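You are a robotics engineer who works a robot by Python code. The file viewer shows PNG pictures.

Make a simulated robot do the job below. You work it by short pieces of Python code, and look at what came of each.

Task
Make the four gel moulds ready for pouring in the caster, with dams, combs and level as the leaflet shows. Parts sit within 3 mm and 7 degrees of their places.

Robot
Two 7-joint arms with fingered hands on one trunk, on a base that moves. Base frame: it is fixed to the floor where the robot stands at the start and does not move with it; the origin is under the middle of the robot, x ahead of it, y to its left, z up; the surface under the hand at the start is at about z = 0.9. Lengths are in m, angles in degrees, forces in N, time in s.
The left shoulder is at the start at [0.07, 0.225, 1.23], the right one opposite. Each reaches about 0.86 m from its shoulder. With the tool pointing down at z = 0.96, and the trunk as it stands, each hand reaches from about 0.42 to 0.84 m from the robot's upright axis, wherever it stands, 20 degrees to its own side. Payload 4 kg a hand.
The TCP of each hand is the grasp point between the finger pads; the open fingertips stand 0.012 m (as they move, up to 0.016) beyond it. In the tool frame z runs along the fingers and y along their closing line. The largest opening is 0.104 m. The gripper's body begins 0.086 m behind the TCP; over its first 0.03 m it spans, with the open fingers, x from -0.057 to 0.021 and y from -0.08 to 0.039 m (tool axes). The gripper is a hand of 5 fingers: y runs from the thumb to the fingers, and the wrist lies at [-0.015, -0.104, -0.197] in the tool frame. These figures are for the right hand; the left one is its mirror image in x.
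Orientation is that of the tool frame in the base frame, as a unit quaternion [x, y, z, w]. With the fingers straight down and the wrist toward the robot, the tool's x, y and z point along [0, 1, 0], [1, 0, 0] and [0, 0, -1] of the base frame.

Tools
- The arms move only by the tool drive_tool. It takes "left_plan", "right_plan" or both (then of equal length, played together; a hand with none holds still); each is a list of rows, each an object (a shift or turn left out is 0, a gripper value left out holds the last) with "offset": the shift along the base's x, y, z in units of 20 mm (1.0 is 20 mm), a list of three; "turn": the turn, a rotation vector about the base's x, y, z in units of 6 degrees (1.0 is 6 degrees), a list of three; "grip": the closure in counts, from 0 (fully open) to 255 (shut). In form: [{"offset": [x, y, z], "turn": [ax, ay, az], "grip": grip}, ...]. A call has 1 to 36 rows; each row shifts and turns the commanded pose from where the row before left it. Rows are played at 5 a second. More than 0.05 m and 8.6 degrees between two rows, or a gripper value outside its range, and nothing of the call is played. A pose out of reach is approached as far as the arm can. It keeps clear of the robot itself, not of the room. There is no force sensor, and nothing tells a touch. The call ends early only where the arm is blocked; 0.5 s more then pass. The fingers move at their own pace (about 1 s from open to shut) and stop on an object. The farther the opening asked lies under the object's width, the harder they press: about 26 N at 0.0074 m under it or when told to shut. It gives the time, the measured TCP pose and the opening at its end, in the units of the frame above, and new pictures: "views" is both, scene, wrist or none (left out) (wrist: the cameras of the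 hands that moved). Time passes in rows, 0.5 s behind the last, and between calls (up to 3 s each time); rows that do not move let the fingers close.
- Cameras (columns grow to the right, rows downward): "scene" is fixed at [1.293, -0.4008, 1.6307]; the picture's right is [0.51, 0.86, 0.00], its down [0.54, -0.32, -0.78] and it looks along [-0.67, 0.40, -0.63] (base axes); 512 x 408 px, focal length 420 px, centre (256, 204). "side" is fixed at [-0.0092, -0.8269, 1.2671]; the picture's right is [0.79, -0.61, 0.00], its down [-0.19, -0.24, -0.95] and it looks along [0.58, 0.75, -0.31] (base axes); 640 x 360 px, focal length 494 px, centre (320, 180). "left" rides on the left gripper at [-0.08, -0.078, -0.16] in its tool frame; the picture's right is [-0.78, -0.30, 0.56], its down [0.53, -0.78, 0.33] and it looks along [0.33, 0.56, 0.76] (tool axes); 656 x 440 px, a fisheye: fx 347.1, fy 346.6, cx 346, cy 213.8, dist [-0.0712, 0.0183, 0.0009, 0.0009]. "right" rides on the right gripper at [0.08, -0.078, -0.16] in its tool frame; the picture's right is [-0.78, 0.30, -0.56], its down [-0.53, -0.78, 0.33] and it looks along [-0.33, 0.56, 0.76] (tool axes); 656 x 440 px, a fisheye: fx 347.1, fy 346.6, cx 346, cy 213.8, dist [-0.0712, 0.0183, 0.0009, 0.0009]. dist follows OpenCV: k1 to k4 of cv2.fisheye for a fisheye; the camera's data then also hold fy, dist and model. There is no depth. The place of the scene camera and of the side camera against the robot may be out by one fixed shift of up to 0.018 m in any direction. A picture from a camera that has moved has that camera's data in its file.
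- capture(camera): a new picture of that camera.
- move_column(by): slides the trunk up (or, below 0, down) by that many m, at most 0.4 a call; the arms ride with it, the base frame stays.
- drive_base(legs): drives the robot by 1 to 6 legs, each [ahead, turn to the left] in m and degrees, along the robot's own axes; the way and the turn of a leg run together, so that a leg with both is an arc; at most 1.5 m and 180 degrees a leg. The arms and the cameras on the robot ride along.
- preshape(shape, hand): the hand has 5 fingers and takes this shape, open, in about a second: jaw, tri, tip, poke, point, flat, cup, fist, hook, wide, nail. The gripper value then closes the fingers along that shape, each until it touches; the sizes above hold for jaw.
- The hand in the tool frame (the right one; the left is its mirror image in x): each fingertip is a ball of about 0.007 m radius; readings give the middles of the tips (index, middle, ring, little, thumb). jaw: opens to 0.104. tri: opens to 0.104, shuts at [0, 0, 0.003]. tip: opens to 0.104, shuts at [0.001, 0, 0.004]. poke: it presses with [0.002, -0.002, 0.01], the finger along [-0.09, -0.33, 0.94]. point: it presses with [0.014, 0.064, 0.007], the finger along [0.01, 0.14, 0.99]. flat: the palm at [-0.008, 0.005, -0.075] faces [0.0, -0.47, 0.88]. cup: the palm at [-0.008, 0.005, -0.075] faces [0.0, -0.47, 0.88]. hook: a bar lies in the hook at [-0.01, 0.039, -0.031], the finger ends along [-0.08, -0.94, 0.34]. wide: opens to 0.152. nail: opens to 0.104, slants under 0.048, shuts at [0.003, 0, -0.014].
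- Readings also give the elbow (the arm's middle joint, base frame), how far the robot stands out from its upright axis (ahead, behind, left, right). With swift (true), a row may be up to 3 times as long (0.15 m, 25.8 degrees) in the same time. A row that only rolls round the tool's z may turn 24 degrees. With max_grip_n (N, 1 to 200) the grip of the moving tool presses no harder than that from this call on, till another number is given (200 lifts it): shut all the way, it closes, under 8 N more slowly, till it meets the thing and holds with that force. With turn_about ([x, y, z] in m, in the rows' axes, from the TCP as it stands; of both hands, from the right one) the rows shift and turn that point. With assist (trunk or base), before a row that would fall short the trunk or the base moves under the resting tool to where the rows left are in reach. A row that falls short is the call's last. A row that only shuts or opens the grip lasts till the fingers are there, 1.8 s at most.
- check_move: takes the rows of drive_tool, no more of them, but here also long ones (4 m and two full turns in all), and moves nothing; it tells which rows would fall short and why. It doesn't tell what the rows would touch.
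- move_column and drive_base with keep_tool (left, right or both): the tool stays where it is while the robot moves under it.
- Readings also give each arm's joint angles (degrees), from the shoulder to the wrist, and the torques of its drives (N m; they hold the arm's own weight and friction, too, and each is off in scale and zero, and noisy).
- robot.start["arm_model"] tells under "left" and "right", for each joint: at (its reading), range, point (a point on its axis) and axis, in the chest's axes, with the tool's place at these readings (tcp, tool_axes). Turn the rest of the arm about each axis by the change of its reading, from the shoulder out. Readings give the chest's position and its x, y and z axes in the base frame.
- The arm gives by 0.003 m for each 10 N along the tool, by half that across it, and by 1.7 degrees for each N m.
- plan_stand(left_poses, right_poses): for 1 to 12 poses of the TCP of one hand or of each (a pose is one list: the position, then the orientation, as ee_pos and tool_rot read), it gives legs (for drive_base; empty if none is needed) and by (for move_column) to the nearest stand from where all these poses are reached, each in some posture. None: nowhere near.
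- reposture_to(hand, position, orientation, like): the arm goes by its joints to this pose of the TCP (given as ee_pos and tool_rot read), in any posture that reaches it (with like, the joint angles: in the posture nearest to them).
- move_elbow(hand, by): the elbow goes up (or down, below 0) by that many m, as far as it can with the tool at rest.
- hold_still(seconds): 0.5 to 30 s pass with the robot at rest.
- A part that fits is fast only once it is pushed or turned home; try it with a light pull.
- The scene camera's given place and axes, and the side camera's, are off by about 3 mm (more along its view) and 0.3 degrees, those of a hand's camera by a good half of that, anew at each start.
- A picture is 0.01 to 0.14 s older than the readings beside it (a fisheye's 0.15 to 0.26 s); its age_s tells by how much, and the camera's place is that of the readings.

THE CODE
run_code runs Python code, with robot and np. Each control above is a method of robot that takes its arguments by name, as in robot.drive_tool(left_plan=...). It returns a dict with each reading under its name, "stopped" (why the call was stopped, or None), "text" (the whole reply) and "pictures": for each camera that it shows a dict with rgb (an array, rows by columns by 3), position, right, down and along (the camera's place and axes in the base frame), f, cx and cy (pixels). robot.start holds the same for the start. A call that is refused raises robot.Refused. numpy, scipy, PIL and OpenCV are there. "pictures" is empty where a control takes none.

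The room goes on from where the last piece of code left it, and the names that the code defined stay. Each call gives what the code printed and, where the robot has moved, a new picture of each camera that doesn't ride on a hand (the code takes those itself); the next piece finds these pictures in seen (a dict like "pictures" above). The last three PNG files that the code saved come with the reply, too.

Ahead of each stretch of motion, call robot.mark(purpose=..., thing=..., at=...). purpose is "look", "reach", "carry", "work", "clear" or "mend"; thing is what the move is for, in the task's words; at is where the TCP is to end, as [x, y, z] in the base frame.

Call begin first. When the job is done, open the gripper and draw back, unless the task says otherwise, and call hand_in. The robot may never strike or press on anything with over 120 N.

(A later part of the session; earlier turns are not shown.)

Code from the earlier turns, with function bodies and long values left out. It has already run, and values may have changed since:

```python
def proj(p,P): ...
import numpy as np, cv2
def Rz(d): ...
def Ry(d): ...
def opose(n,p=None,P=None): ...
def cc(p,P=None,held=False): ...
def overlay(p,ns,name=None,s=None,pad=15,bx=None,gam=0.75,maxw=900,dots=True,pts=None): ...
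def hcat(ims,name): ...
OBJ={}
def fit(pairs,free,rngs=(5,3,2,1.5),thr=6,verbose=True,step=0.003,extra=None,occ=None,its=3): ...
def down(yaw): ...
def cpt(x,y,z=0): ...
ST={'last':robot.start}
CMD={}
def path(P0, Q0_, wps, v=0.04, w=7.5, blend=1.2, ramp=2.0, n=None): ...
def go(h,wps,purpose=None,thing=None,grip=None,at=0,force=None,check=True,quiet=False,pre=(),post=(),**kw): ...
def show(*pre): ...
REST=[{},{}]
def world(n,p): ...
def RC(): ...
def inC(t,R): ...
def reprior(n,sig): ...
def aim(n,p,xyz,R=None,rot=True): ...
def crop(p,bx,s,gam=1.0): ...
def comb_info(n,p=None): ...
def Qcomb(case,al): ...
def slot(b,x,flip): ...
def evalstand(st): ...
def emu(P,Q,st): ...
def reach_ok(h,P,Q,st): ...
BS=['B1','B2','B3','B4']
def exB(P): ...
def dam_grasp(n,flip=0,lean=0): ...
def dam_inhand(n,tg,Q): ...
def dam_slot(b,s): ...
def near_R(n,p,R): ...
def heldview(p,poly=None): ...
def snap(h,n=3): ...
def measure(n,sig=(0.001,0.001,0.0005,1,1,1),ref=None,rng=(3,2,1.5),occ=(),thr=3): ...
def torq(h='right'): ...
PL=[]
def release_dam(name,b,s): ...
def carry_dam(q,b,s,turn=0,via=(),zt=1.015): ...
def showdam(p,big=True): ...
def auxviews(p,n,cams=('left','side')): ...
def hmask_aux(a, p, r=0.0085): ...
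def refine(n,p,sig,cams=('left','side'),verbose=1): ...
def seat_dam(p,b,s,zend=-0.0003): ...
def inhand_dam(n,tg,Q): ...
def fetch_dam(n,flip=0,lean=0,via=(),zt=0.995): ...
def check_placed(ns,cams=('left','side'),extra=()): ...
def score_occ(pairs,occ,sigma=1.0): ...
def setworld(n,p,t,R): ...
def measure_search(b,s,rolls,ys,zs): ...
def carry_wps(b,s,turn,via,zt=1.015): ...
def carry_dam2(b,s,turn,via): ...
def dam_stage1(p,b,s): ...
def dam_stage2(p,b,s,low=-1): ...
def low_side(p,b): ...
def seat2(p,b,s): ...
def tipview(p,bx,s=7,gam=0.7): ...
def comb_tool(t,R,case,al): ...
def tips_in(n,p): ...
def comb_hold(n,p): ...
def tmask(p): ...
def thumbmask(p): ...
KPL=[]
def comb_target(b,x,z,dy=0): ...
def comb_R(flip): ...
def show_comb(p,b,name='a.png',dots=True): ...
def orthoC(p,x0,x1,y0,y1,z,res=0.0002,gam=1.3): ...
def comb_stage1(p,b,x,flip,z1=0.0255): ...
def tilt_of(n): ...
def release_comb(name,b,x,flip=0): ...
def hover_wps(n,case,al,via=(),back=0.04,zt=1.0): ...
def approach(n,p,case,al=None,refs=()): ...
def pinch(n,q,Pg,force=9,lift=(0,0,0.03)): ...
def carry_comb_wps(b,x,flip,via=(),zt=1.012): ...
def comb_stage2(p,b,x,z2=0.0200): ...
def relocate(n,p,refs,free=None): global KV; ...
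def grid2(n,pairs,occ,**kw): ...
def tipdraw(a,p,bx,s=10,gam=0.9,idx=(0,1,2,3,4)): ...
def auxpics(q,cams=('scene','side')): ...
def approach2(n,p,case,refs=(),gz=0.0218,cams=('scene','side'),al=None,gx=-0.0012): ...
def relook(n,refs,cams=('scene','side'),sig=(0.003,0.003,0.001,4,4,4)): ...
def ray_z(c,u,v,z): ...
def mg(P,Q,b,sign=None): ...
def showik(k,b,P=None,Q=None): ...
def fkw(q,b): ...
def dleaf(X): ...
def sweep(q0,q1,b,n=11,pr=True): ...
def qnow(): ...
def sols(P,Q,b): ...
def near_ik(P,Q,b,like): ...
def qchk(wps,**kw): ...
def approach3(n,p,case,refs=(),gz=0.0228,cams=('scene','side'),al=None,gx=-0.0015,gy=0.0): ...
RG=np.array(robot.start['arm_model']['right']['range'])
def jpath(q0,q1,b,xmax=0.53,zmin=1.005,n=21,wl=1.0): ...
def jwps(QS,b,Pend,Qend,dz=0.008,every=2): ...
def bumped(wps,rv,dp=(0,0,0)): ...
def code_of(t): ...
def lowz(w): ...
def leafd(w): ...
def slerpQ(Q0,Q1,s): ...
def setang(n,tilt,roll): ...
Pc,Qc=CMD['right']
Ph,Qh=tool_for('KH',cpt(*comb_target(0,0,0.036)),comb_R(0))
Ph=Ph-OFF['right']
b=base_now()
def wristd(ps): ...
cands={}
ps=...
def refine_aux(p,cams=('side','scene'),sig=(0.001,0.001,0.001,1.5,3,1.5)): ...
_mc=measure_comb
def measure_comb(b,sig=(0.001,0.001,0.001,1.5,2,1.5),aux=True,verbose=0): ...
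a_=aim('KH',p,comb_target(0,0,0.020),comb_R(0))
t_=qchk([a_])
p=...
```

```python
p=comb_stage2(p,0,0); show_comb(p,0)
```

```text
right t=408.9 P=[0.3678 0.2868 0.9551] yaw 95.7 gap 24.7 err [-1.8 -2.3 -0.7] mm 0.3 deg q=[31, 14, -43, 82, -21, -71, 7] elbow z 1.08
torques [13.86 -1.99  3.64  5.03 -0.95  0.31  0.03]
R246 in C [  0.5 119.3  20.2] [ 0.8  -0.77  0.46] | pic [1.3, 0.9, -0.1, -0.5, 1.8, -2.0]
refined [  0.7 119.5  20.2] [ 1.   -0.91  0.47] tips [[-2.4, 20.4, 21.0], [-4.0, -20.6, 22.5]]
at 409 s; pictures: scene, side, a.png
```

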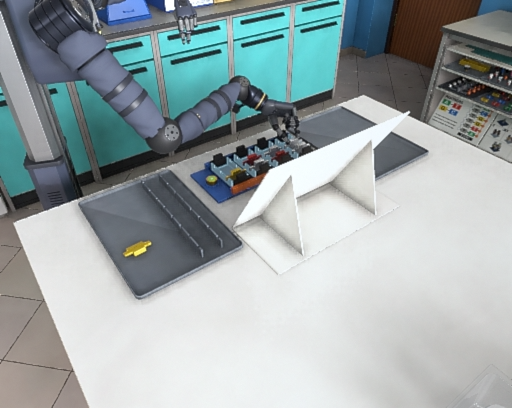

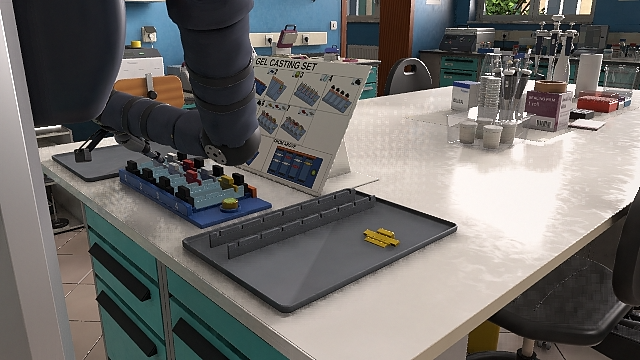

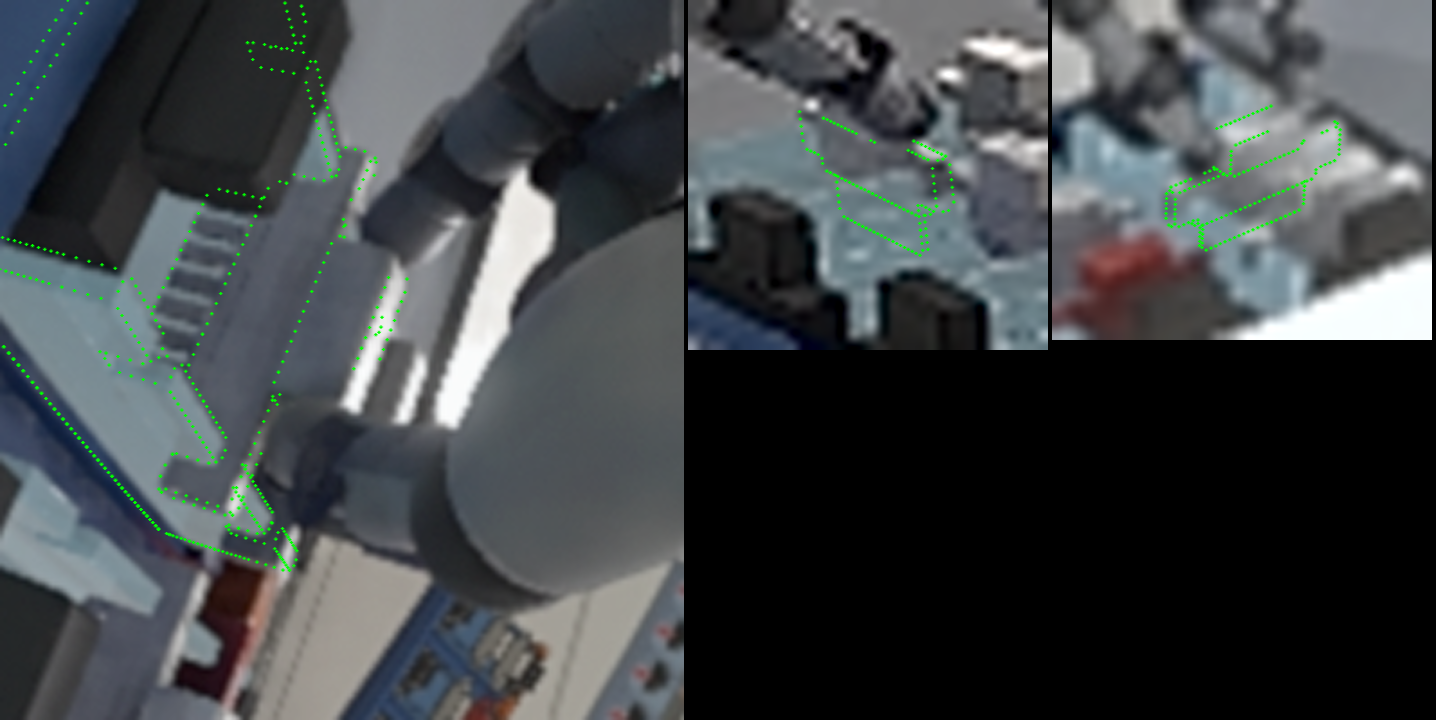

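```python
Pc,Qc=CMD['right']
def cam_at(P,Q):
    c=dict(cc(p,None,True)); P0,Q0=p['tool']['right']; Rd=Q@Q0.T
    c['position']=P+Rd@(c['position']-P0)
    for k in ('right','down','along'): c[k]=Rd@c[k]
    return c
corn=np.array([cpt(x,y,0.03) for x in (-0.07,0.07) for y in (-0.215,0.16)])
for P_,s_ in [((0.33,0.24,1.12),0.0),((0.33,0.20,1.12),0.3),((0.35,0.18,1.12),0.5),((0.34,0.15,1.10),0.4)]:
    Q_=slerpQ(Qc,down(85),s_); c=cam_at(np.array(P_),Q_)
    w=[(Pc+[0,0,0.018]-Qc[:,2]*0.004,None,2),(Pc+[-0.008,0,0.06],Qc),(P_,Q_)]
    print(P_,s_,c['position'].round(2),proj(c,corn).round().tolist(),qchk(w)[:60])
```

```text
(0.33, 0.24, 1.12) 0.0 [0.17 0.15 1.17] [[-9.0, 504.0], [177.0, 131.0], [106.0, 505.0], [229.0, 224.0]] every row is in reach
(0.33, 0.2, 1.12) 0.3 [0.18 0.11 1.21] [[62.0, 484.0], [212.0, 139.0], [174.0, 497.0], [276.0, 219.0]] every row is in reach
(0.35, 0.18, 1.12) 0.5 [0.21 0.1  1.23] [[84.0, 473.0], [220.0, 133.0], [203.0, 492.0], [295.0, 207.0]] every row is in reach
(0.34, 0.15, 1.1) 0.4 [0.2  0.07 1.2 ] [[92.0, 456.0], [247.0, 109.0], [210.0, 476.0], [310.0, 189.0]] every row is in reach
at 409 s; pictures: scene, side
```

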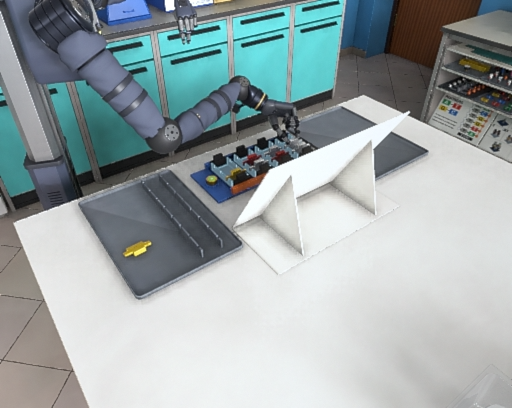

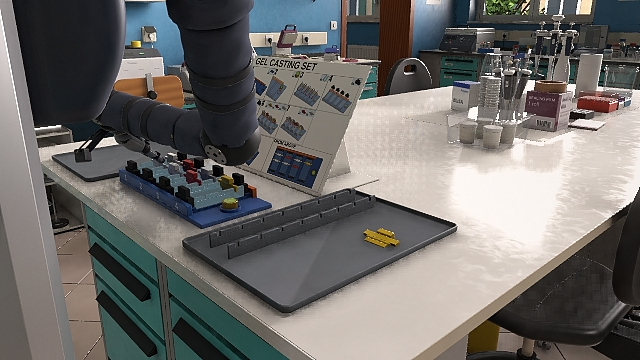

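```python
release_comb('K1m',0,0)
Pc,Qc=CMD['right']; Q_=slerpQ(Qc,down(68),0.42)
go('right',[(Pc+[0,0,0.018]-Qc[:,2]*0.004,None,2),(Pc+[-0.008,0,0.06],Qc),((0.34,0.14,1.11),Q_)],'clear','comb',grip=0,at=5,post=REST)
pf=snap('right',4)
fit([(pf,r_) for r_ in ['C']+BS+PL+KPL],['pic.%s.'%pf['id']],rngs=(4,3,2,1.5),verbose=0); show('pic.'+pf['id'])
from PIL import Image
im=np.rot90(crop(pf,(40,60,400,440),3,0.8),1); Image.fromarray(np.ascontiguousarray(im)).save('a.png')
im=np.rot90(crop(pf,(280,60,656,440),2.5,0.9),1); Image.fromarray(np.ascontiguousarray(im)).save('b.png')
print([n for n in OBJ if n[0] in 'LV'])
```

```text
right t=410.4 P=[0.3676 0.2869 0.9551] yaw 95.7 gap 38.4 err [-2.  -2.2 -0.7] mm 0.3 deg q=[31, 14, -43, 82, -21, -71, 7] elbow z 1.08
right t=412.8 P=[0.3383 0.1376 1.1107] yaw 84.1 gap 92.0 err [-1.7 -2.4  0.7] mm 0.2 deg q=[25, 17, -28, 129, -8, -111, 4] elbow z 1.07
pic.R249.0=0.6 pic.R249.1=2.0 pic.R249.2=-1.4 pic.R249.3=-0.5 pic.R249.4=2.0 pic.R249.5=-1.1
['V', 'V2', 'VH']
at 413 s; pictures: scene, side, a.png, b.png
```

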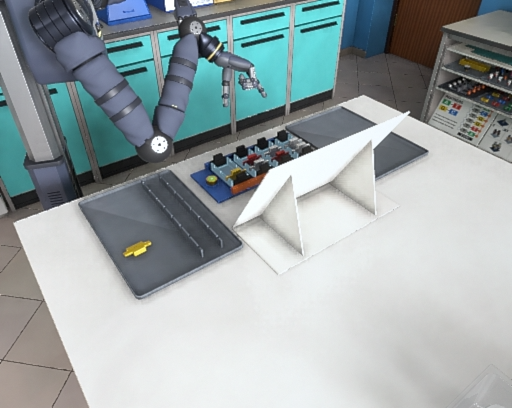

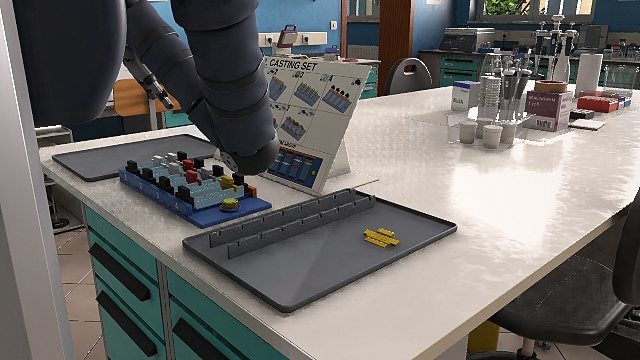

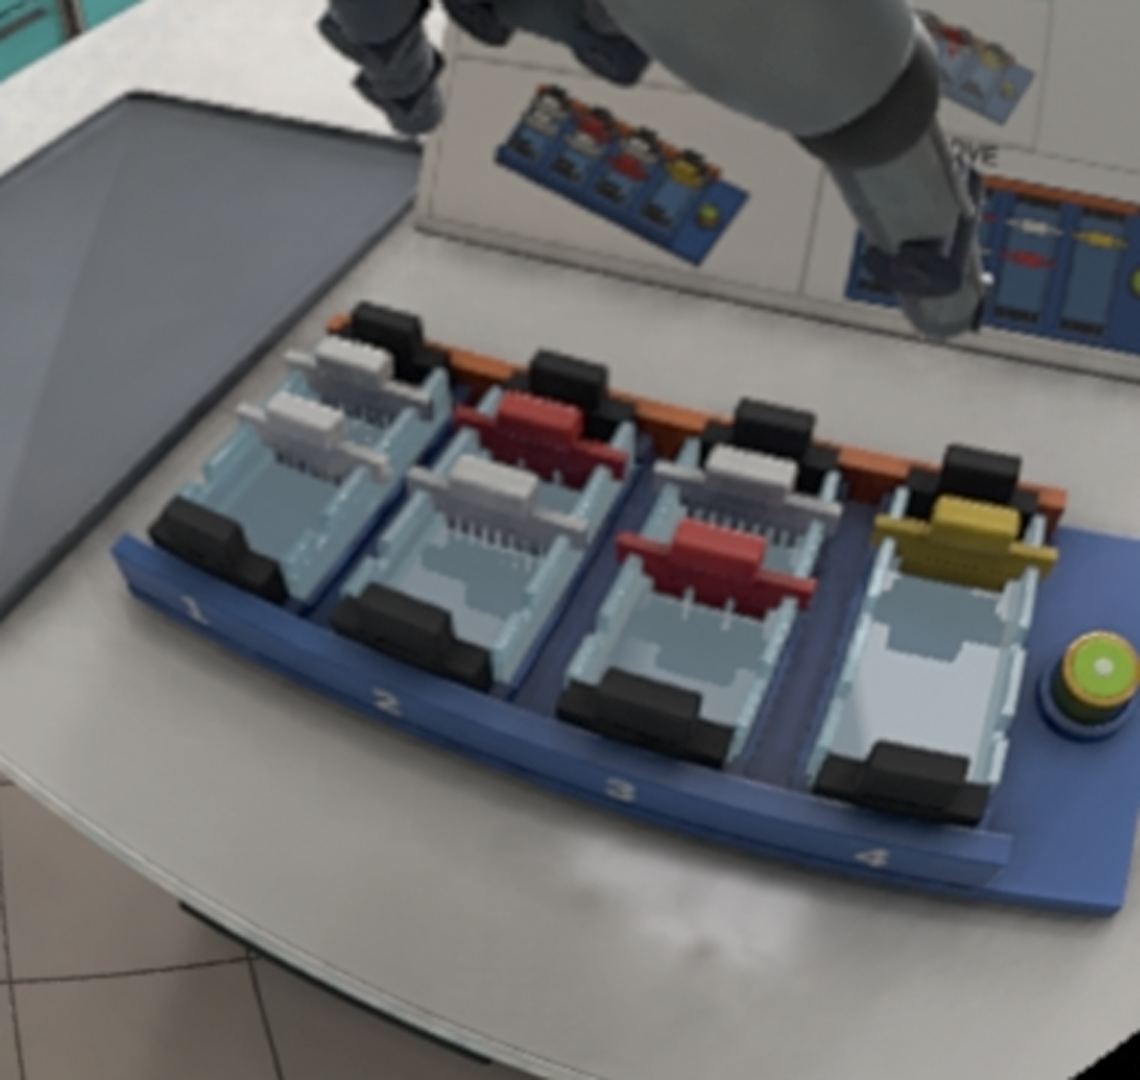

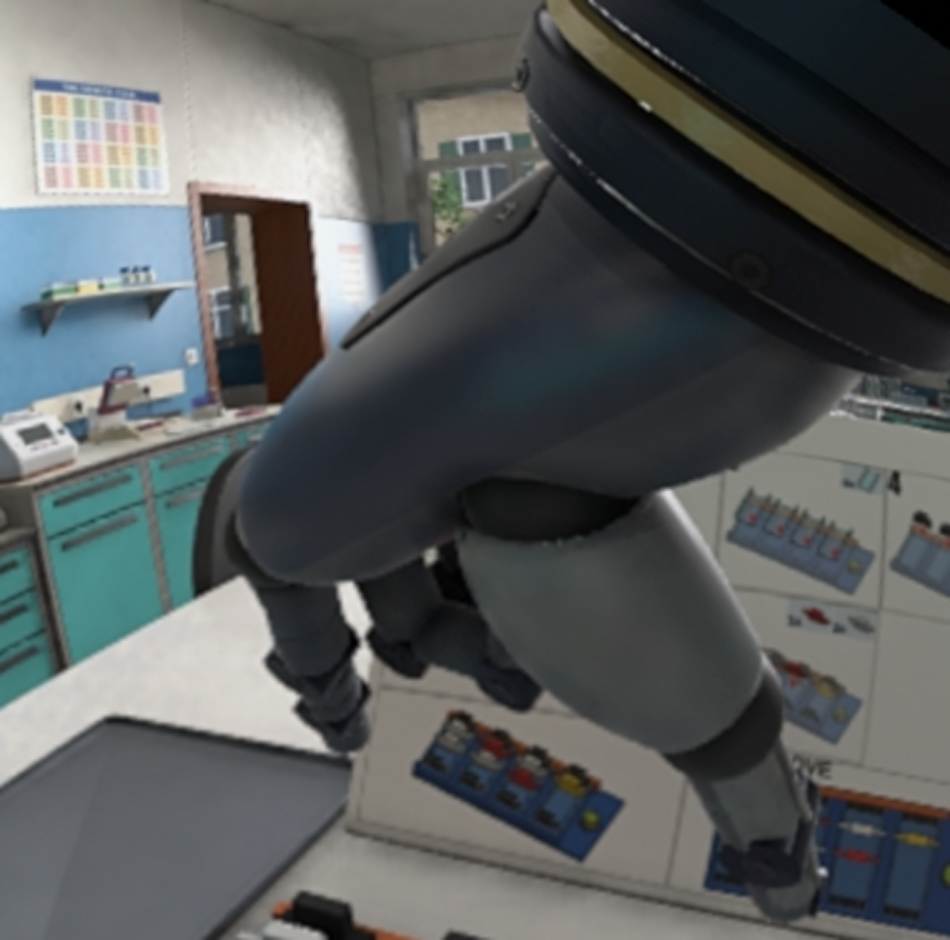

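```python
A=auxpics(pf,('side',)); a=A[0]
fit([(a,r_) for r_ in ['C']+BS+PL+KPL],['pic.%s.'%a['id']],rngs=(2,1.5),verbose=0,its=2)
V=[pf,a]; ALL=['C']+BS+PL+KPL
for n in BS+PL+KPL:
    reprior(n,(0.0015,0.0015,0.002,2,2,2))
    fit([(v,n) for v in V],[n+'.'],rngs=(2,1.5,1.2),thr=3,step=0.002,occ=[m for m in ALL if m!=n],verbose=0); print(n,*inC(*opose(n)))
print('V2',*inC(*opose('V2')))
im=overlay(pf,ALL+['V2'],bx=(80,80,320,440),maxw=1000); Image.fromarray(np.ascontiguousarray(np.rot90(np.asarray(im),1))).save('a.png')
hcat([overlay(a,ALL+['V2'],bx=(112,140,280,230),maxw=1300)],'b.png')
hcat([crop(a,(112,140,280,230),7.5,0.7)],'c.png')
```

```text
B1 [  0.  119.1   0.5] [-0.46 -1.15 -0.38]
B2 [-0.9 40.   1.2] [ 0.42 -0.75 -0.31]
B3 [ -0.3 -39.5   1.4] [ 1.49 -0.49 -0.1 ]
B4 [  -0.3 -120.6    0.9] [-1.14  0.26 -0.45]
F4 [  62.6 -119.7    1.8] [ 0.16 -1.53  0.49]
F3 [ 63.1 -40.4   1.5] [ 0.37 -1.15  0.2 ]
F2 [62.  40.5  1.5] [ 1.22 -0.72 -0.78]
F1 [ 62.  120.7   1.2] [-0.99 -0.48  0.16]
N1 [-61.4 120.3   1.8] [-0.43  0.49  0.16]
N2 [-61.8  40.2   1.9] [-0.05  0.53 -0.28]
N3 [-61.9 -39.4   2. ] [0.29 0.49 0.11]
N4 [ -62.1 -120.6    1.6] [-0.19  0.45  0.06]
K4f [  35.3 -120.8   20.2] [-0.27 -0.66  0.21]
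K3f [ 35.2 -39.5  20.1] [ 0.29 -0.48 -0.2 ]
K2f [35.4 40.3 20. ] [ 0.02 -1.32  0.16]
K1f [ 36.3 120.6  20.3] [-0.39 -0.96  1.32]
K2m [ 0.3 40.6 20.1] [ 0.07 -1.11 -0.01]
K3m [  0.5 -39.1  20.3] [-0.22 -0.99 -0.63]
K1m [  0.5 119.3  20.1] [ 0.32 -0.14 -0.1 ]
V2 [-94.2 384.3  -4.9] [-0.    0.   -5.04]
at 416 s; pictures: a.png, b.png, c.png
```

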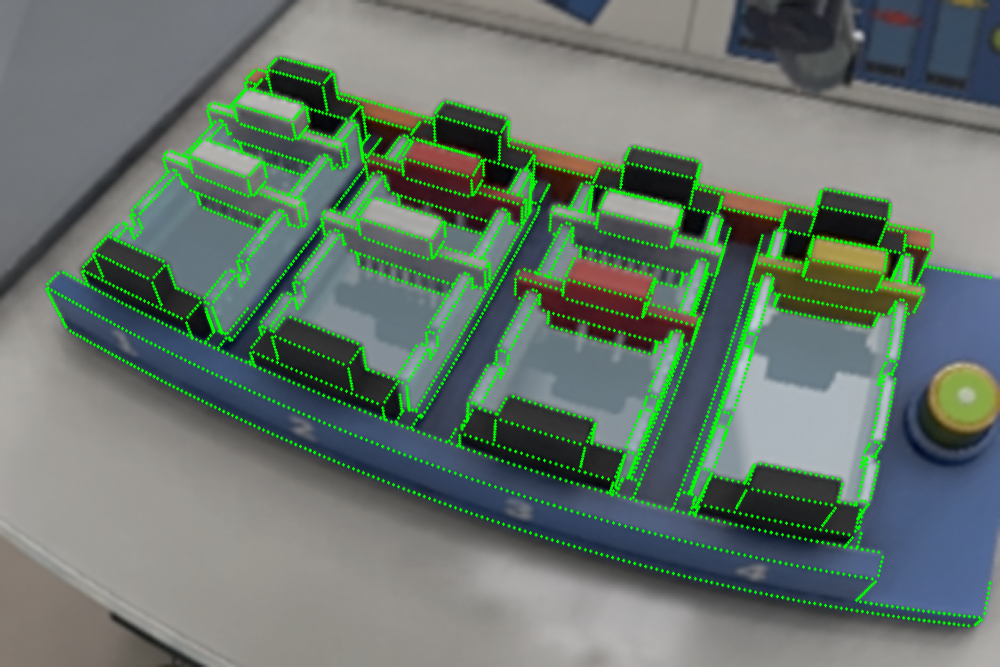

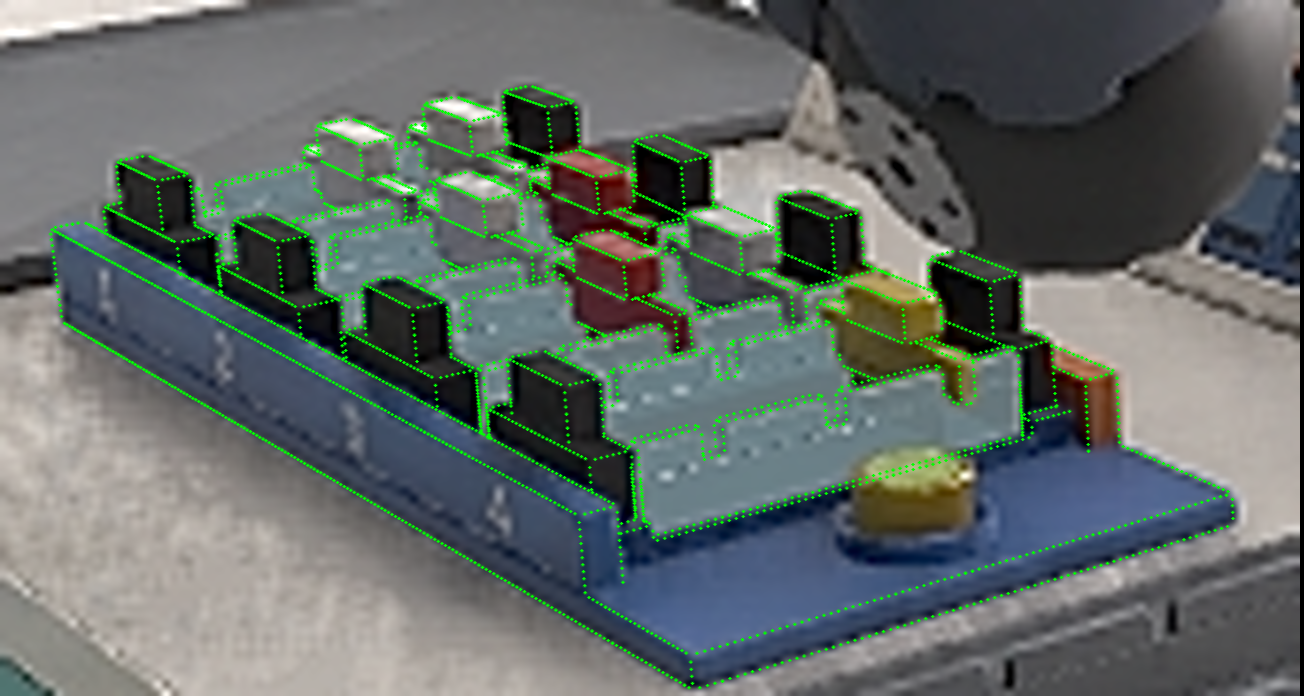

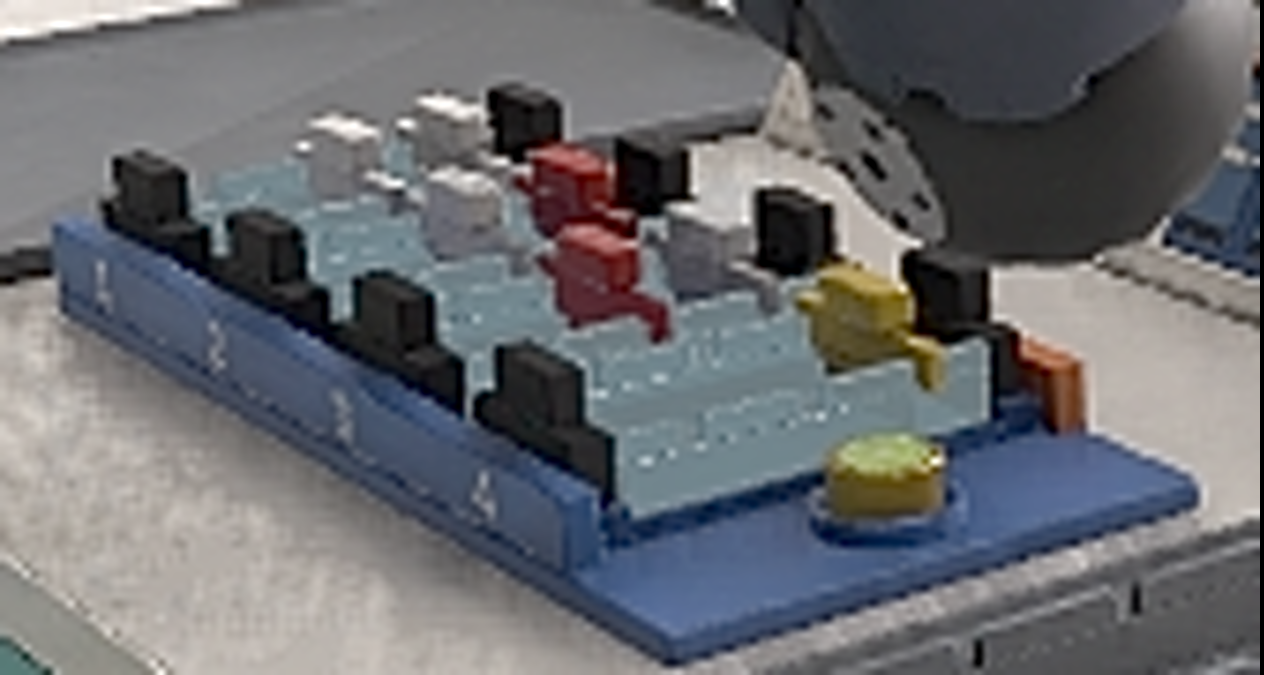

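Request:
hand_in()

```text
Handed in.
```

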